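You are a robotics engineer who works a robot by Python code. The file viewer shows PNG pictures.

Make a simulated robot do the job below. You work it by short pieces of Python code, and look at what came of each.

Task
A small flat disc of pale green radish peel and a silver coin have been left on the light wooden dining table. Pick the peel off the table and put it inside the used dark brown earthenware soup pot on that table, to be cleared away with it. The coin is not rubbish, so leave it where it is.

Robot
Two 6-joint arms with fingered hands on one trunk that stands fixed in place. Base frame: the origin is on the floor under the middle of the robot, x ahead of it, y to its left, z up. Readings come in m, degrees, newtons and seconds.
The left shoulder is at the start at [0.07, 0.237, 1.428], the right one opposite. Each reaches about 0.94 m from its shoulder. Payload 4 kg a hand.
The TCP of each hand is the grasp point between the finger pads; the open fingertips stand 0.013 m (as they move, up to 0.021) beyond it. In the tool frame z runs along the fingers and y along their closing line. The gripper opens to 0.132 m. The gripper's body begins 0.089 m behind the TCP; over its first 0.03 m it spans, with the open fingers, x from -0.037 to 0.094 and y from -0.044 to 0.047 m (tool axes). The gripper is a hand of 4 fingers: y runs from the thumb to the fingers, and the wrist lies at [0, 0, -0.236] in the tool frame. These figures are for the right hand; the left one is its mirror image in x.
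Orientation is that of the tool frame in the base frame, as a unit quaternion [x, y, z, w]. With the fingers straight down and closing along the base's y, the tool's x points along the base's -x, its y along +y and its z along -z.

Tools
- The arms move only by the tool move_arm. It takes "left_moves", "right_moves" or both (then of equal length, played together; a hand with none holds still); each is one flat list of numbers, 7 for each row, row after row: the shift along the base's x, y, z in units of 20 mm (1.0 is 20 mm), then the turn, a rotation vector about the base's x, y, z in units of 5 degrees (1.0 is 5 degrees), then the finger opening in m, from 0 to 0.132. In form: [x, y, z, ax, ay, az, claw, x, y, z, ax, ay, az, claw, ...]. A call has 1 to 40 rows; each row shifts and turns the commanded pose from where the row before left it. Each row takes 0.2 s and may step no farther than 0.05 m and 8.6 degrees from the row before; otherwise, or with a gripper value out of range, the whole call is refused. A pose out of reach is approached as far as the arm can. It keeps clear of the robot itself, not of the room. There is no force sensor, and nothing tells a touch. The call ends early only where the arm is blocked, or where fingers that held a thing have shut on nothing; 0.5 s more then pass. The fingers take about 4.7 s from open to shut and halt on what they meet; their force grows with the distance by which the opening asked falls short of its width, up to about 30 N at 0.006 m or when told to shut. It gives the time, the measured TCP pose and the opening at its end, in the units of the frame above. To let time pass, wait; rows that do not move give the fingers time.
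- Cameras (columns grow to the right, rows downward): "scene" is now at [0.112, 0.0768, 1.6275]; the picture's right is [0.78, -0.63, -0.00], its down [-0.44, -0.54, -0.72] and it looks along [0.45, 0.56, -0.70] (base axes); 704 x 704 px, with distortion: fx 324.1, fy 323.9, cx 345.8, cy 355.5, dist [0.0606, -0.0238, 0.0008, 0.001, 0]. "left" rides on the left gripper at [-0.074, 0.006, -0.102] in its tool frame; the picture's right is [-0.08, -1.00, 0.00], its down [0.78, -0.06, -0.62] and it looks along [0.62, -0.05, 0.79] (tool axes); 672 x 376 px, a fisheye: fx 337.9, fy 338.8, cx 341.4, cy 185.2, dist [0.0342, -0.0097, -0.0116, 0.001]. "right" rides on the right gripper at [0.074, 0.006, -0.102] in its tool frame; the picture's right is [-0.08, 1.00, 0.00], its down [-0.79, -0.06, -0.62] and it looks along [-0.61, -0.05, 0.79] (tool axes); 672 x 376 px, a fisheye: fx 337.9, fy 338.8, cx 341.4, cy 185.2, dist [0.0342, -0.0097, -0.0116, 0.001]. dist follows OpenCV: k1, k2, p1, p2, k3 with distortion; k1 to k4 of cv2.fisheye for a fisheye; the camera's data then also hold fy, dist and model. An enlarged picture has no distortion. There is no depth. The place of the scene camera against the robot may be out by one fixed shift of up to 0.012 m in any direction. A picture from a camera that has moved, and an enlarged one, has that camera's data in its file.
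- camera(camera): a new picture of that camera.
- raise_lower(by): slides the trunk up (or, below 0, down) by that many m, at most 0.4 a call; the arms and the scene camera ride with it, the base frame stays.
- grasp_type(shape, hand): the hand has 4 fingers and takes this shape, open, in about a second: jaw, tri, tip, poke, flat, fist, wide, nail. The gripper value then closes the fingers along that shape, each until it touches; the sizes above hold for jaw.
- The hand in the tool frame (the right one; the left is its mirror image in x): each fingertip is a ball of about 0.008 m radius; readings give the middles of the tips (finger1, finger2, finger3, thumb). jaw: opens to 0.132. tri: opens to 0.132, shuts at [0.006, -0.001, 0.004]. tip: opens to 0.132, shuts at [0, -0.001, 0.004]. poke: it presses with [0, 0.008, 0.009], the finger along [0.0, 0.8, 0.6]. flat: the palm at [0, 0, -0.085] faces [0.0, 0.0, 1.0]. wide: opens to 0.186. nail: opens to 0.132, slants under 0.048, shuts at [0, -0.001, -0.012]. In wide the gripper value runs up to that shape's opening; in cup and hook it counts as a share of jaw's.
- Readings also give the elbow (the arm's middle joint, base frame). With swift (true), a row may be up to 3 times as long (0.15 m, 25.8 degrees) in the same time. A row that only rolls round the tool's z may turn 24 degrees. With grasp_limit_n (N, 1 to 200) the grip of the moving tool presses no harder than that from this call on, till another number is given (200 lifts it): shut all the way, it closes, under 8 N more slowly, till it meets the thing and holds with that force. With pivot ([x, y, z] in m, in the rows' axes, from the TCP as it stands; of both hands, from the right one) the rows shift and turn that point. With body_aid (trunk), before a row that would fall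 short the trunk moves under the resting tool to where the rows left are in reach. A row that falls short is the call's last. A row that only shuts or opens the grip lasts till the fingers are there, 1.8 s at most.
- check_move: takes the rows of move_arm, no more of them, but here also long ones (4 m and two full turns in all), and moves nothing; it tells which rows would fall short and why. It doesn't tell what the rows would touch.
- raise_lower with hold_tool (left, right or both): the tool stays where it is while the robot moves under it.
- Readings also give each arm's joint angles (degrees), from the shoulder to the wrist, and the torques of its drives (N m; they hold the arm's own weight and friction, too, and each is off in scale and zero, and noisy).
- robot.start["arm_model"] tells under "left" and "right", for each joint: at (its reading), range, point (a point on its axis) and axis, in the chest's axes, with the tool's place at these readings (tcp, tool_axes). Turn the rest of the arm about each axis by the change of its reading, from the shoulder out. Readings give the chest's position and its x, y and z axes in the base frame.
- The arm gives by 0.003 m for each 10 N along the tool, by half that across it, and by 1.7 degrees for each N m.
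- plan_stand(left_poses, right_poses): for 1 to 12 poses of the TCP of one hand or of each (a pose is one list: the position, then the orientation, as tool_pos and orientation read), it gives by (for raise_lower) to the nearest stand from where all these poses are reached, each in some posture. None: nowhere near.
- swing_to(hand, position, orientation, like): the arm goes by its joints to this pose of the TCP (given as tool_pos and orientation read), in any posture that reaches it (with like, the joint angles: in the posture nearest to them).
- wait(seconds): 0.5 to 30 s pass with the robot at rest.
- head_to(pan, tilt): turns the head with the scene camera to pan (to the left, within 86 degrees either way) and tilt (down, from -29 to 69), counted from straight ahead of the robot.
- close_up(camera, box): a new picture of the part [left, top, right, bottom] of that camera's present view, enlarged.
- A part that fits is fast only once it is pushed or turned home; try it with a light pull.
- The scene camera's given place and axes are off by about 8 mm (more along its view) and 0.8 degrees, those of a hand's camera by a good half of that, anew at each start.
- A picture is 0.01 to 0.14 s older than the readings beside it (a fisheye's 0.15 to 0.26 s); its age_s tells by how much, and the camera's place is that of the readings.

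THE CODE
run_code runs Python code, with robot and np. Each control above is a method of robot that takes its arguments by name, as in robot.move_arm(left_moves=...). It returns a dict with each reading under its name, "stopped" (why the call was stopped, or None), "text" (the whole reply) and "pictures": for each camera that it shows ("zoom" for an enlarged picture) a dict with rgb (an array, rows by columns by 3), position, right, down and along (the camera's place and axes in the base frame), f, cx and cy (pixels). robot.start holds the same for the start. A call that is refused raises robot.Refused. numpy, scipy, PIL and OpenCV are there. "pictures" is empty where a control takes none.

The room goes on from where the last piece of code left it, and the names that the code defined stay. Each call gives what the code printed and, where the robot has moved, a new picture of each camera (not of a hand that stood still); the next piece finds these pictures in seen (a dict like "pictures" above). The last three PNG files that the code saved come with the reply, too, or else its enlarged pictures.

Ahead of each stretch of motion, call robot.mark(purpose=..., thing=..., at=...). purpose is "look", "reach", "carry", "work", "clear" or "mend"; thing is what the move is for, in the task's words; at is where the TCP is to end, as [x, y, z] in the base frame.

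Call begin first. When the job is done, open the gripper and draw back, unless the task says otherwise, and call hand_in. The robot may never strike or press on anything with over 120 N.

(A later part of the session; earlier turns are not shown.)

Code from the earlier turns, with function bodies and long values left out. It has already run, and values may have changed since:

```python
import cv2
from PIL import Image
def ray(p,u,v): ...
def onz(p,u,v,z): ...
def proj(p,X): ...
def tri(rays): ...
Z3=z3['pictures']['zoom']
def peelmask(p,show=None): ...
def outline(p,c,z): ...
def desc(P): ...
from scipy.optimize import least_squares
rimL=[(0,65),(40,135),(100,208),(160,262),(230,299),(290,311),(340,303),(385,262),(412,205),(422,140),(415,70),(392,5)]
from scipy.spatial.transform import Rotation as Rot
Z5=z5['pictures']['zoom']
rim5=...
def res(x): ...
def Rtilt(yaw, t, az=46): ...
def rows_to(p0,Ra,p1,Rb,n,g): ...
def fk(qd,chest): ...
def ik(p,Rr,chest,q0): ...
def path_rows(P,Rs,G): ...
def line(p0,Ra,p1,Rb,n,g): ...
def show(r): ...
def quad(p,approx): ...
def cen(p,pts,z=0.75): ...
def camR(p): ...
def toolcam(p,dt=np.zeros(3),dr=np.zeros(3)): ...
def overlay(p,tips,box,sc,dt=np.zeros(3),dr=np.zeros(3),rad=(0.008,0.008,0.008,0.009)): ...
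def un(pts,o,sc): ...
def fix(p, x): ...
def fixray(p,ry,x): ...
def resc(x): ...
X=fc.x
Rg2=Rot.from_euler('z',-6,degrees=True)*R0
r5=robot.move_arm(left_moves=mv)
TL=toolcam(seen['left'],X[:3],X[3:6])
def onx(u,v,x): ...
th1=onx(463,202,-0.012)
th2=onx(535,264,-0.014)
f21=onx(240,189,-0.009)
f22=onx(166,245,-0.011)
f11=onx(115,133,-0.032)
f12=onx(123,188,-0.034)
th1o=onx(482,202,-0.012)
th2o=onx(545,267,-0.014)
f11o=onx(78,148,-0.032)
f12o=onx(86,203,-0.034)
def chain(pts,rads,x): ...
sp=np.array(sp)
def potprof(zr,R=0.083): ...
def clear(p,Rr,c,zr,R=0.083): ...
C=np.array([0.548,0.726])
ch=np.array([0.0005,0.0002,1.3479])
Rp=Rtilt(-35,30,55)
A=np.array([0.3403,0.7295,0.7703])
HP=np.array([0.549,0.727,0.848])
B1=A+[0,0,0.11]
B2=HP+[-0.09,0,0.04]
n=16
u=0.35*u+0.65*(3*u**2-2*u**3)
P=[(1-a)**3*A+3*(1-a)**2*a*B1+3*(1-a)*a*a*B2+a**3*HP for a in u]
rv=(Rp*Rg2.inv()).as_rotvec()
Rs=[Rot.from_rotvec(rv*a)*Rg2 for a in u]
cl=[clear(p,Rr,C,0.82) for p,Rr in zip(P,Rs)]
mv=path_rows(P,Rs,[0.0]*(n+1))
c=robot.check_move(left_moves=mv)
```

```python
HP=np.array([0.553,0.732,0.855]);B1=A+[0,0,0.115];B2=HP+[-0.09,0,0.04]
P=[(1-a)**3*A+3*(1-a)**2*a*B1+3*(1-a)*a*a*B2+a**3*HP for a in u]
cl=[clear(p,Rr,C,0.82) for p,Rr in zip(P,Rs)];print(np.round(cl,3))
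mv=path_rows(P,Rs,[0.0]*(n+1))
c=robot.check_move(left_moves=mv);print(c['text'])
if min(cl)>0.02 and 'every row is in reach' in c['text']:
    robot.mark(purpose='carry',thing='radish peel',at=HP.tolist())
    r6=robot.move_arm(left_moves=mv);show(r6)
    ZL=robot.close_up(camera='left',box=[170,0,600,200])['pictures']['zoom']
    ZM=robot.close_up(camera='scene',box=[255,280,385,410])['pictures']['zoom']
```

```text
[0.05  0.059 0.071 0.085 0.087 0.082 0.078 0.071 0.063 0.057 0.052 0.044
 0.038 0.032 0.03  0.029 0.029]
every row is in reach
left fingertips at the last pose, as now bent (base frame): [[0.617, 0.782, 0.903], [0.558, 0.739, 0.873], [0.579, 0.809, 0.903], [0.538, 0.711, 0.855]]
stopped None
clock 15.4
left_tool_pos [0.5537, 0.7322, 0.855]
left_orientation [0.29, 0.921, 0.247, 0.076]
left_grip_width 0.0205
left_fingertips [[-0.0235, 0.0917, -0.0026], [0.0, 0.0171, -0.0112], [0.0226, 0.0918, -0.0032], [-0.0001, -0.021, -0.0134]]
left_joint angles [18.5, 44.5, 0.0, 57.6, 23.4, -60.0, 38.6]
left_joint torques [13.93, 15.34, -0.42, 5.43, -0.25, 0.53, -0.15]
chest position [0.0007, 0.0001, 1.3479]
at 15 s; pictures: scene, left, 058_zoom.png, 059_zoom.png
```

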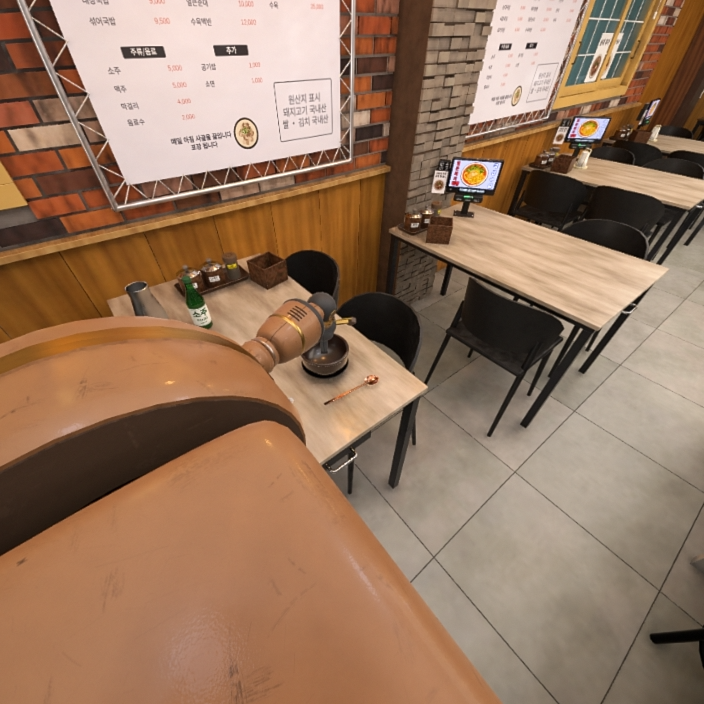

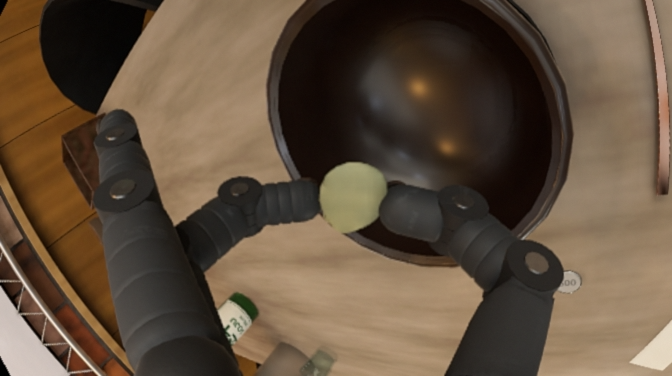

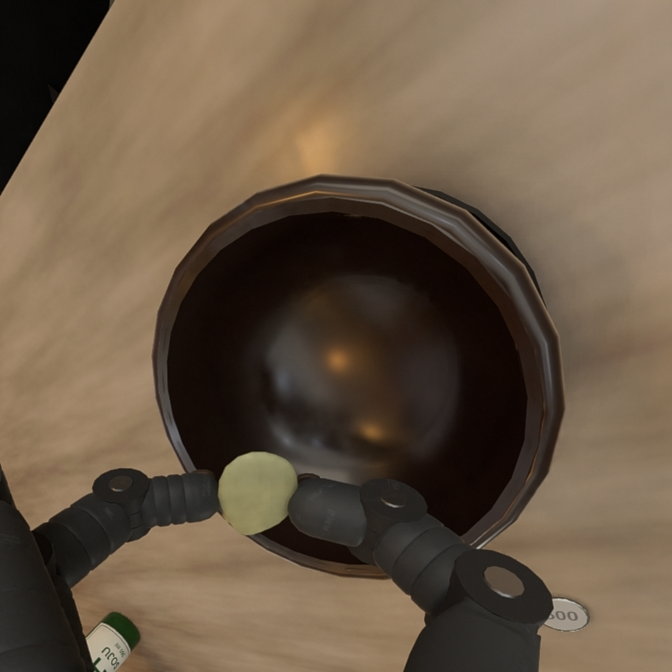

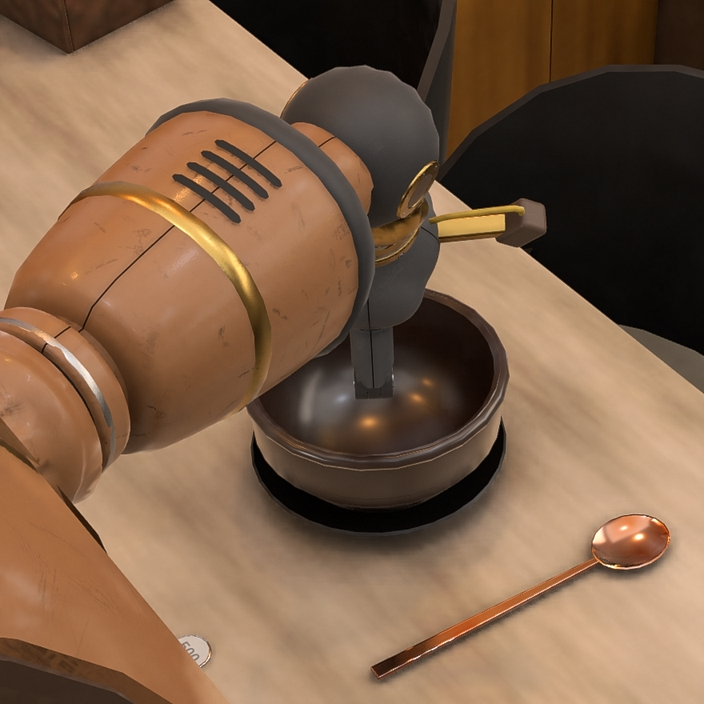

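```python
rimN=[(152,358),(158,310),(177,265),(211,223),(258,192),(322,175),(393,180),(465,208),(525,263),(560,337),(565,410),(548,474),(515,521),(385,578),(340,577),(297,564),(186,470),(160,408)]
inN=[(167,370),(175,315),(198,273),(232,238),(280,217),(335,212),(395,224),(452,256),(497,305),(523,370),(527,430),(510,483),(475,523),(340,563),(300,552)]
FL=fix(ZL,X);F5=fix(Z5,X);F3=fix(Z3,X)
def res(x):
    return [np.linalg.norm(onz(p,u_,v_,x[2])[:2]-x[:2])-x[3] for p,pts in ((FL,rimN),(F5,rim5),(F3,rimL)) for u_,v_ in pts]
ft=least_squares(res,[0.55,0.72,0.81,0.08]);print(ft.x,np.round(ft.fun,4))
for z in (0.80,0.81,0.82): print(z,desc(outline(FL,rimN,z))[0],desc(outline(FL,inN,z))[0])
print('coin',onz(FL,565,615,0.731),'spoon',onz(fix(seen['left'],X),662,193,0.732))
C2=ft.x[:2];zr=ft.x[2]+0.004
e=np.array([np.cos(np.radians(55)),np.sin(np.radians(55))])
for z in (0.79,0.785,0.78,0.775,0.77):
    m=max((clear(np.r_[C2+o*e,z],Rp,C2,zr,ft.x[3]-0.002),o) for o in np.arange(0,0.04,0.002))
    print(z,m,ik(np.r_[C2+m[1]*e,z],Rp,ch,r6['left_joint angles']))
```

```text
[0.54982899 0.73013319 0.81014171 0.08378072] [ 0.0023  0.0022  0.0017  0.0013  0.0009  0.0005  0.0003  0.0007  0.0005
 -0.0002 -0.0009 -0.0011 -0.0014 -0.001   0.0009  0.0008  0.0011  0.0011
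 -0.004  -0.0028 -0.002  -0.0013  0.0002  0.0005 -0.0008 -0.      0.0045
  0.003  -0.0001 -0.0041 -0.0003 -0.0001 -0.0004  0.0007  0.0004  0.0001
 -0.     -0.0022 -0.0018 -0.0001  0.001  -0.0001]
0.8 ((547.5211791992188, 737.1532592773438), (180.15719604492188, 181.17025756835938), 44.35842514038086) ((547.65185546875, 737.4830932617188), (160.63539123535156, 161.6245880126953), 121.8230209350586)
0.81 ((550.6087646484375, 731.3204956054688), (168.366943359375, 169.313720703125), 44.35807800292969) ((550.7308959960938, 731.6287231445312), (150.1227264404297, 151.04722595214844), 121.82343292236328)
0.82 ((553.6964111328125, 725.4877319335938), (156.5767364501953, 157.45721435546875), 44.35798263549805) ((553.8099365234375, 725.7743530273438), (139.61007690429688, 140.46986389160156), 121.82254028320312)
coin [0.3695044  0.66774743 0.731     ] spoon [0.44651759 0.58809    0.732     ]
0.79 (np.float64(0.010543005638878125), np.float64(0.03)) (array([ 35.62154967,  38.08702009,   0.        ,  24.21175533,
        18.7679259 , -41.8999679 ,  26.01659776]), np.float64(2.2079712974514782e-12))
0.785 (np.float64(0.00914866057795843), np.float64(0.028)) (array([ 35.93754809,  37.76486622,   0.        ,  23.00943995,
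        18.57313736, -40.92748327,  25.86692177]), np.float64(2.12928500534208e-11))
0.78 (np.float64(0.00832572666473455), np.float64(0.028)) (array([ 38.40761365,  37.29486755,   0.        ,  18.4022997 ,
        18.10855651, -38.44305951,  24.42561253]), np.float64(1.3191638766391557e-12))
0.775 (np.float64(0.005334289225106299), np.float64(0.032)) (array([ 43.00399826,  36.85255944,   0.        ,  10.22194091,
        17.46917236, -33.71467666,  21.7292573 ]), np.float64(0.0036151385132203832))
0.77 (np.float64(0.0007065307322958476), np.float64(0.036000000000000004)) (array([ 42.53463002,  36.76281228,   0.        ,  10.22226601,
        17.62459388, -32.61076422,  21.82770598]), np.float64(0.008832215472317603))
at 15 s; pictures: none, as the robot has not moved
```

```python
DP=np.r_[C2+0.026*e,0.784]
n=8;u=np.linspace(0,1,n+1);u=0.35*u+0.65*(3*u**2-2*u**3)
Bc=np.r_[DP[:2]-0.004*e,0.825]
P=[(1-a)**2*HP+2*a*(1-a)*Bc+a*a*DP for a in u]
cl=[clear(p,Rp,C2,0.814,0.082) for p in P];print(DP,np.round(cl,4))
mv=path_rows(P,[Rp]*(n+1),[0.0]*(n+1))
c=robot.check_move(left_moves=mv);print(c['text'])
if min(cl)>0.005 and 'every row is in reach' in c['text']:
    robot.mark(purpose='carry',thing='radish peel',at=DP.tolist())
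    r7=robot.move_arm(left_moves=mv);show(r7)
    ZN=robot.close_up(camera='scene',box=[275,300,375,400])['pictures']['zoom']
```

```text
[0.56474198 0.75143115 0.784     ] [0.0304 0.0286 0.025  0.0198 0.0133 0.0071 0.0059 0.0068 0.0073]
every row is in reach
left fingertips at the last pose, as now bent (base frame): [[0.628, 0.802, 0.832], [0.57, 0.758, 0.802], [0.591, 0.828, 0.832], [0.55, 0.73, 0.784]]
stopped None
clock 17.5
left_tool_pos [0.5656, 0.752, 0.7846]
left_orientation [0.29, 0.921, 0.247, 0.076]
left_grip_width 0.0205
left_fingertips [[-0.0235, 0.0917, -0.0026], [0.0, 0.0171, -0.0112], [0.0226, 0.0918, -0.0032], [-0.0001, -0.021, -0.0134]]
left_joint angles [34.8, 37.7, 0.0, 24.7, 18.3, -41.5, 26.9]
left_joint torques [16.29, 13.08, -0.3, 5.81, -0.16, 0.6, -0.12]
chest position [0.0006, 0.0001, 1.3479]
at 17 s; pictures: scene, left, 063_zoom.png
```

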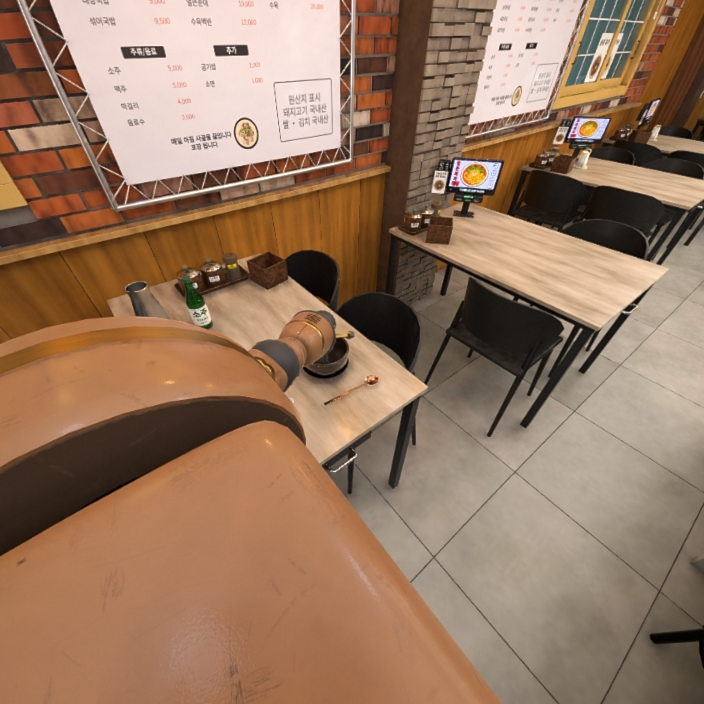

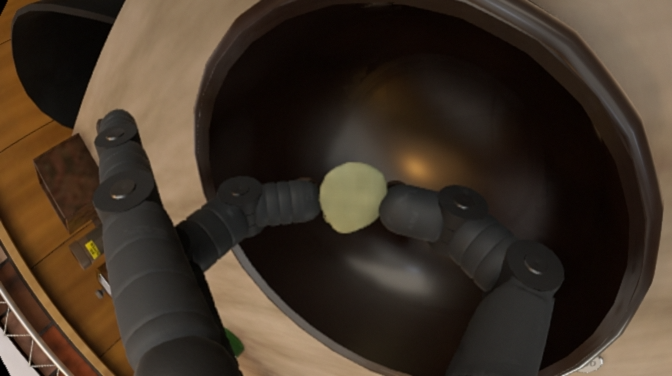

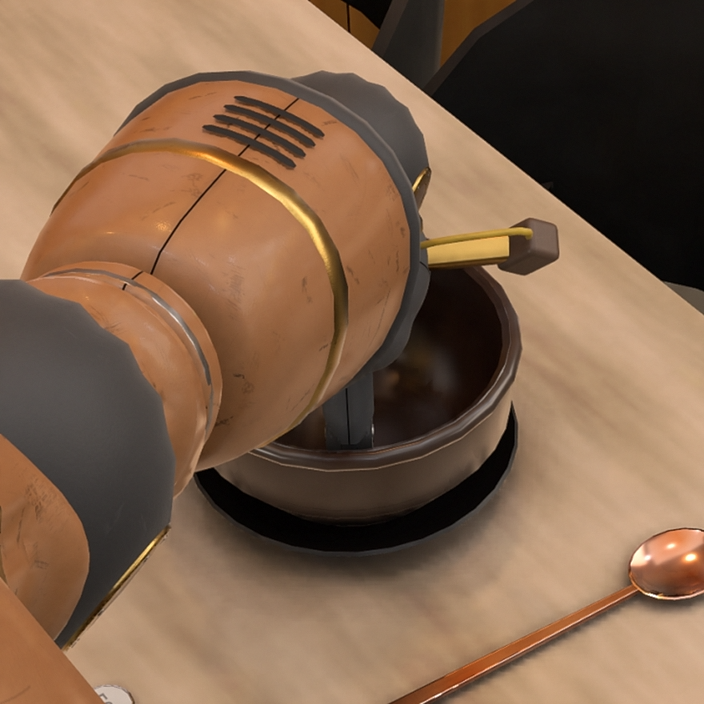

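```python
robot.mark(purpose='clear',thing='radish peel',at=DP.tolist())
r8=robot.move_arm(left_moves=[0,0,0,0,0,0,0.042]);show(r8)
```

```text
stopped None
clock 19.2
left_tool_pos [0.5654, 0.752, 0.7845]
left_orientation [0.29, 0.921, 0.247, 0.076]
left_grip_width 0.0408
left_fingertips [[-0.0233, 0.1027, -0.0114], [0.0006, 0.0291, -0.0108], [0.0242, 0.0965, -0.0077], [0.0001, -0.0306, -0.0129]]
left_joint angles [34.7, 37.7, 0.0, 24.7, 18.2, -41.5, 26.9]
left_joint torques [16.34, 13.05, -0.67, 5.78, -0.08, 0.51, -0.04]
chest position [0.0006, 0.0001, 1.3479]
at 19 s; pictures: scene, left
```

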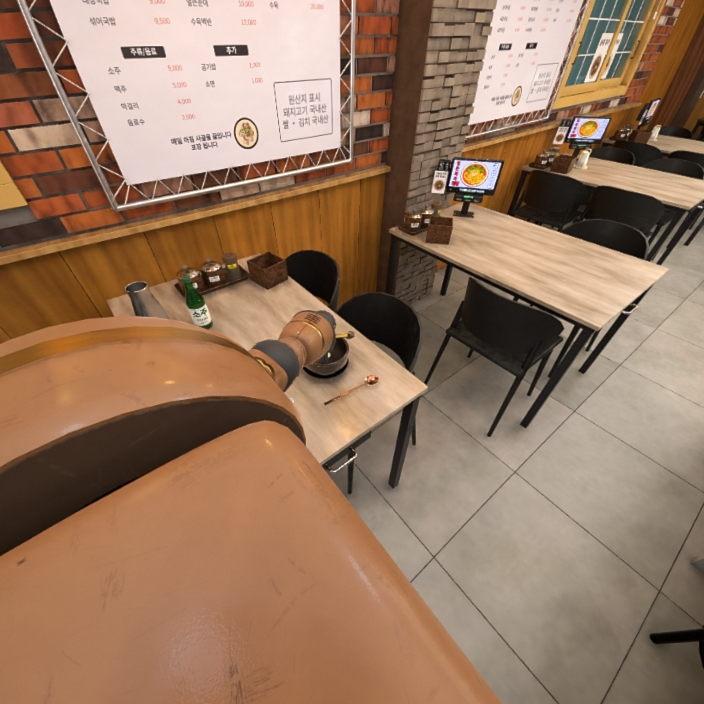

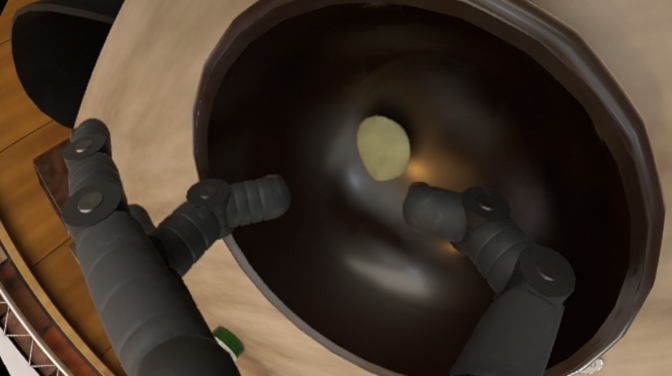

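```python
EP=np.array([0.50,0.64,0.97])
n=13;u=np.linspace(0,1,n+1);u=0.35*u+0.65*(3*u**2-2*u**3)
B1=DP+[0,0,0.09];B2=np.array([0.545,0.715,0.93])
P=[(1-a)**3*DP+3*(1-a)**2*a*B1+3*(1-a)*a*a*B2+a**3*EP for a in u]
Gs=[0.042]+[0.042 if p[2]<0.86 else 0.10 for p in P[:-1]]
cl=[clear(p,Rp,C2,0.814,0.082) for p in P];print(np.round(cl,4),Gs)
mv=path_rows(P,[Rp]*(n+1),Gs)
c=robot.check_move(left_moves=mv);print(c['text'])
if min(cl)>0.005 and 'every row is in reach' in c['text']:
    robot.mark(purpose='clear',thing='soup pot',at=EP.tolist())
    r9=robot.move_arm(left_moves=mv);show(r9)
    ZO=robot.close_up(camera='left',box=[220,0,520,220])['pictures']['zoom']
    ZP=robot.close_up(camera='scene',box=[230,290,380,440])['pictures']['zoom']
    FO=fix(ZO,X)
    print('coin expected',proj(FO,[0.368,0.669,0.731]),'pot centre',proj(FO,[*C2,0.81]))
    im=ZO['rgb'].copy()
    for a in np.linspace(0,6.28,40):
        cv2.circle(im,tuple(int(v) for v in proj(FO,[C2[0]+0.084*np.cos(a),C2[1]+0.084*np.sin(a),0.81])),1,(0,255,0),-1)
    cv2.circle(im,tuple(int(v) for v in proj(FO,[0.368,0.669,0.731])),2,(255,0,0),-1)
    Image.fromarray(im).save('end_left.png');Image.fromarray(ZP['rgb']).save('end_scene.png')
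```

```text
[0.0073 0.0077 0.0091 0.0193 0.0324 0.0441 0.0572 0.0724 0.0886 0.1039
 0.119  0.1318 0.1422 0.1495] [0.042, 0.042, 0.042, 0.042, 0.042, 0.042, 0.1, 0.1, 0.1, 0.1, 0.1, 0.1, 0.1, 0.1]
every row is in reach
left fingertips at the last pose, as now bent (base frame): [[0.566, 0.694, 1.031], [0.511, 0.656, 0.994], [0.527, 0.718, 1.024], [0.481, 0.612, 0.965]]
stopped None
clock 22.2
left_tool_pos [0.503, 0.6404, 0.9709]
left_orientation [0.291, 0.921, 0.249, 0.076]
left_grip_width 0.1001
left_fingertips [[-0.0233, 0.1027, -0.0114], [-0.0001, 0.0586, 0.0056], [0.0234, 0.1028, -0.0127], [0.0002, -0.0598, 0.0031]]
left_joint angles [-3.2, 63.5, 0.0, 98.2, 36.0, -77.1, 65.4]
left_joint torques [10.13, 16.14, -0.73, 2.72, -0.3, 0.19, -0.11]
chest position [0.0006, -0.0001, 1.3479]
coin expected [538.85573224 507.19817197] pot centre [253.20738928 275.89690433]
at 22 s; pictures: scene, left, end_left.png, end_scene.png
```

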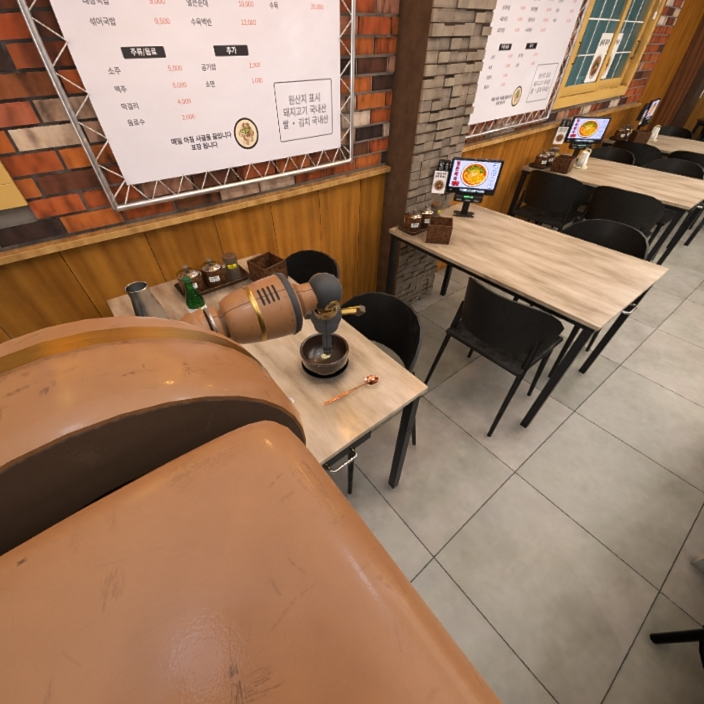

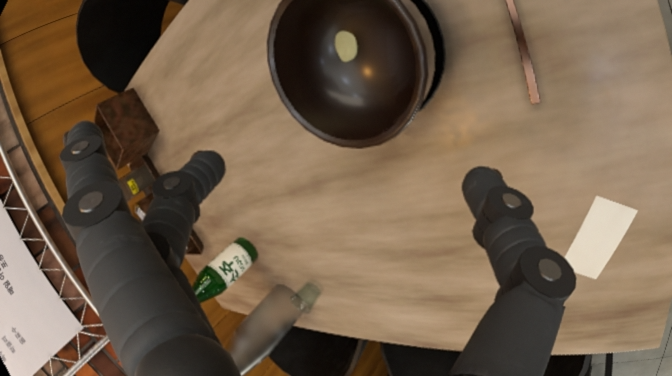

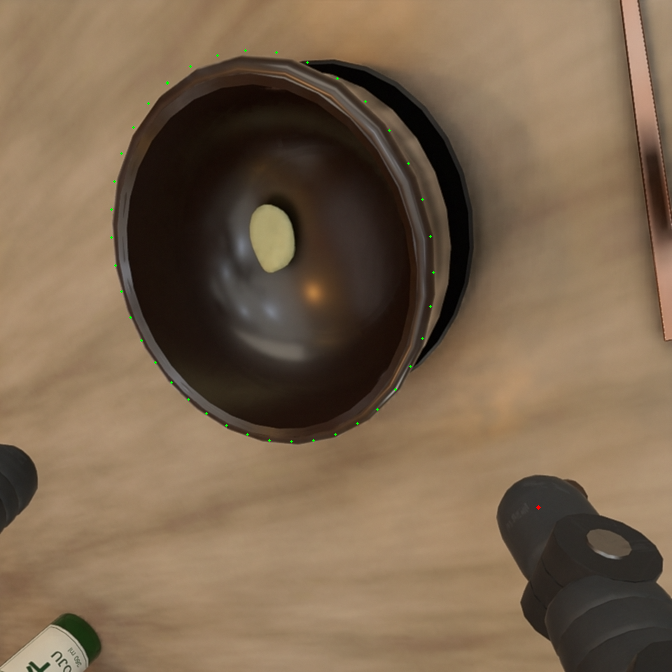

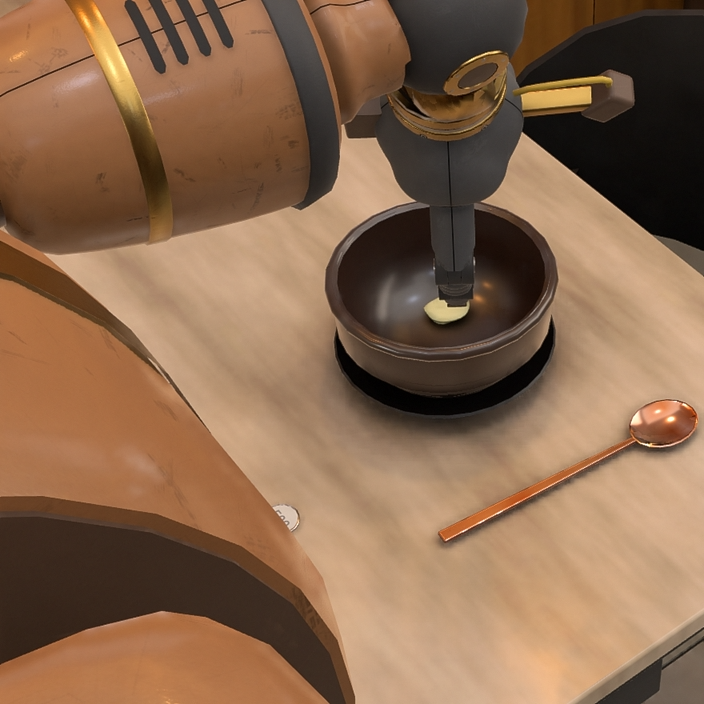

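Request:
hand_in()

```text
Handed in.
```

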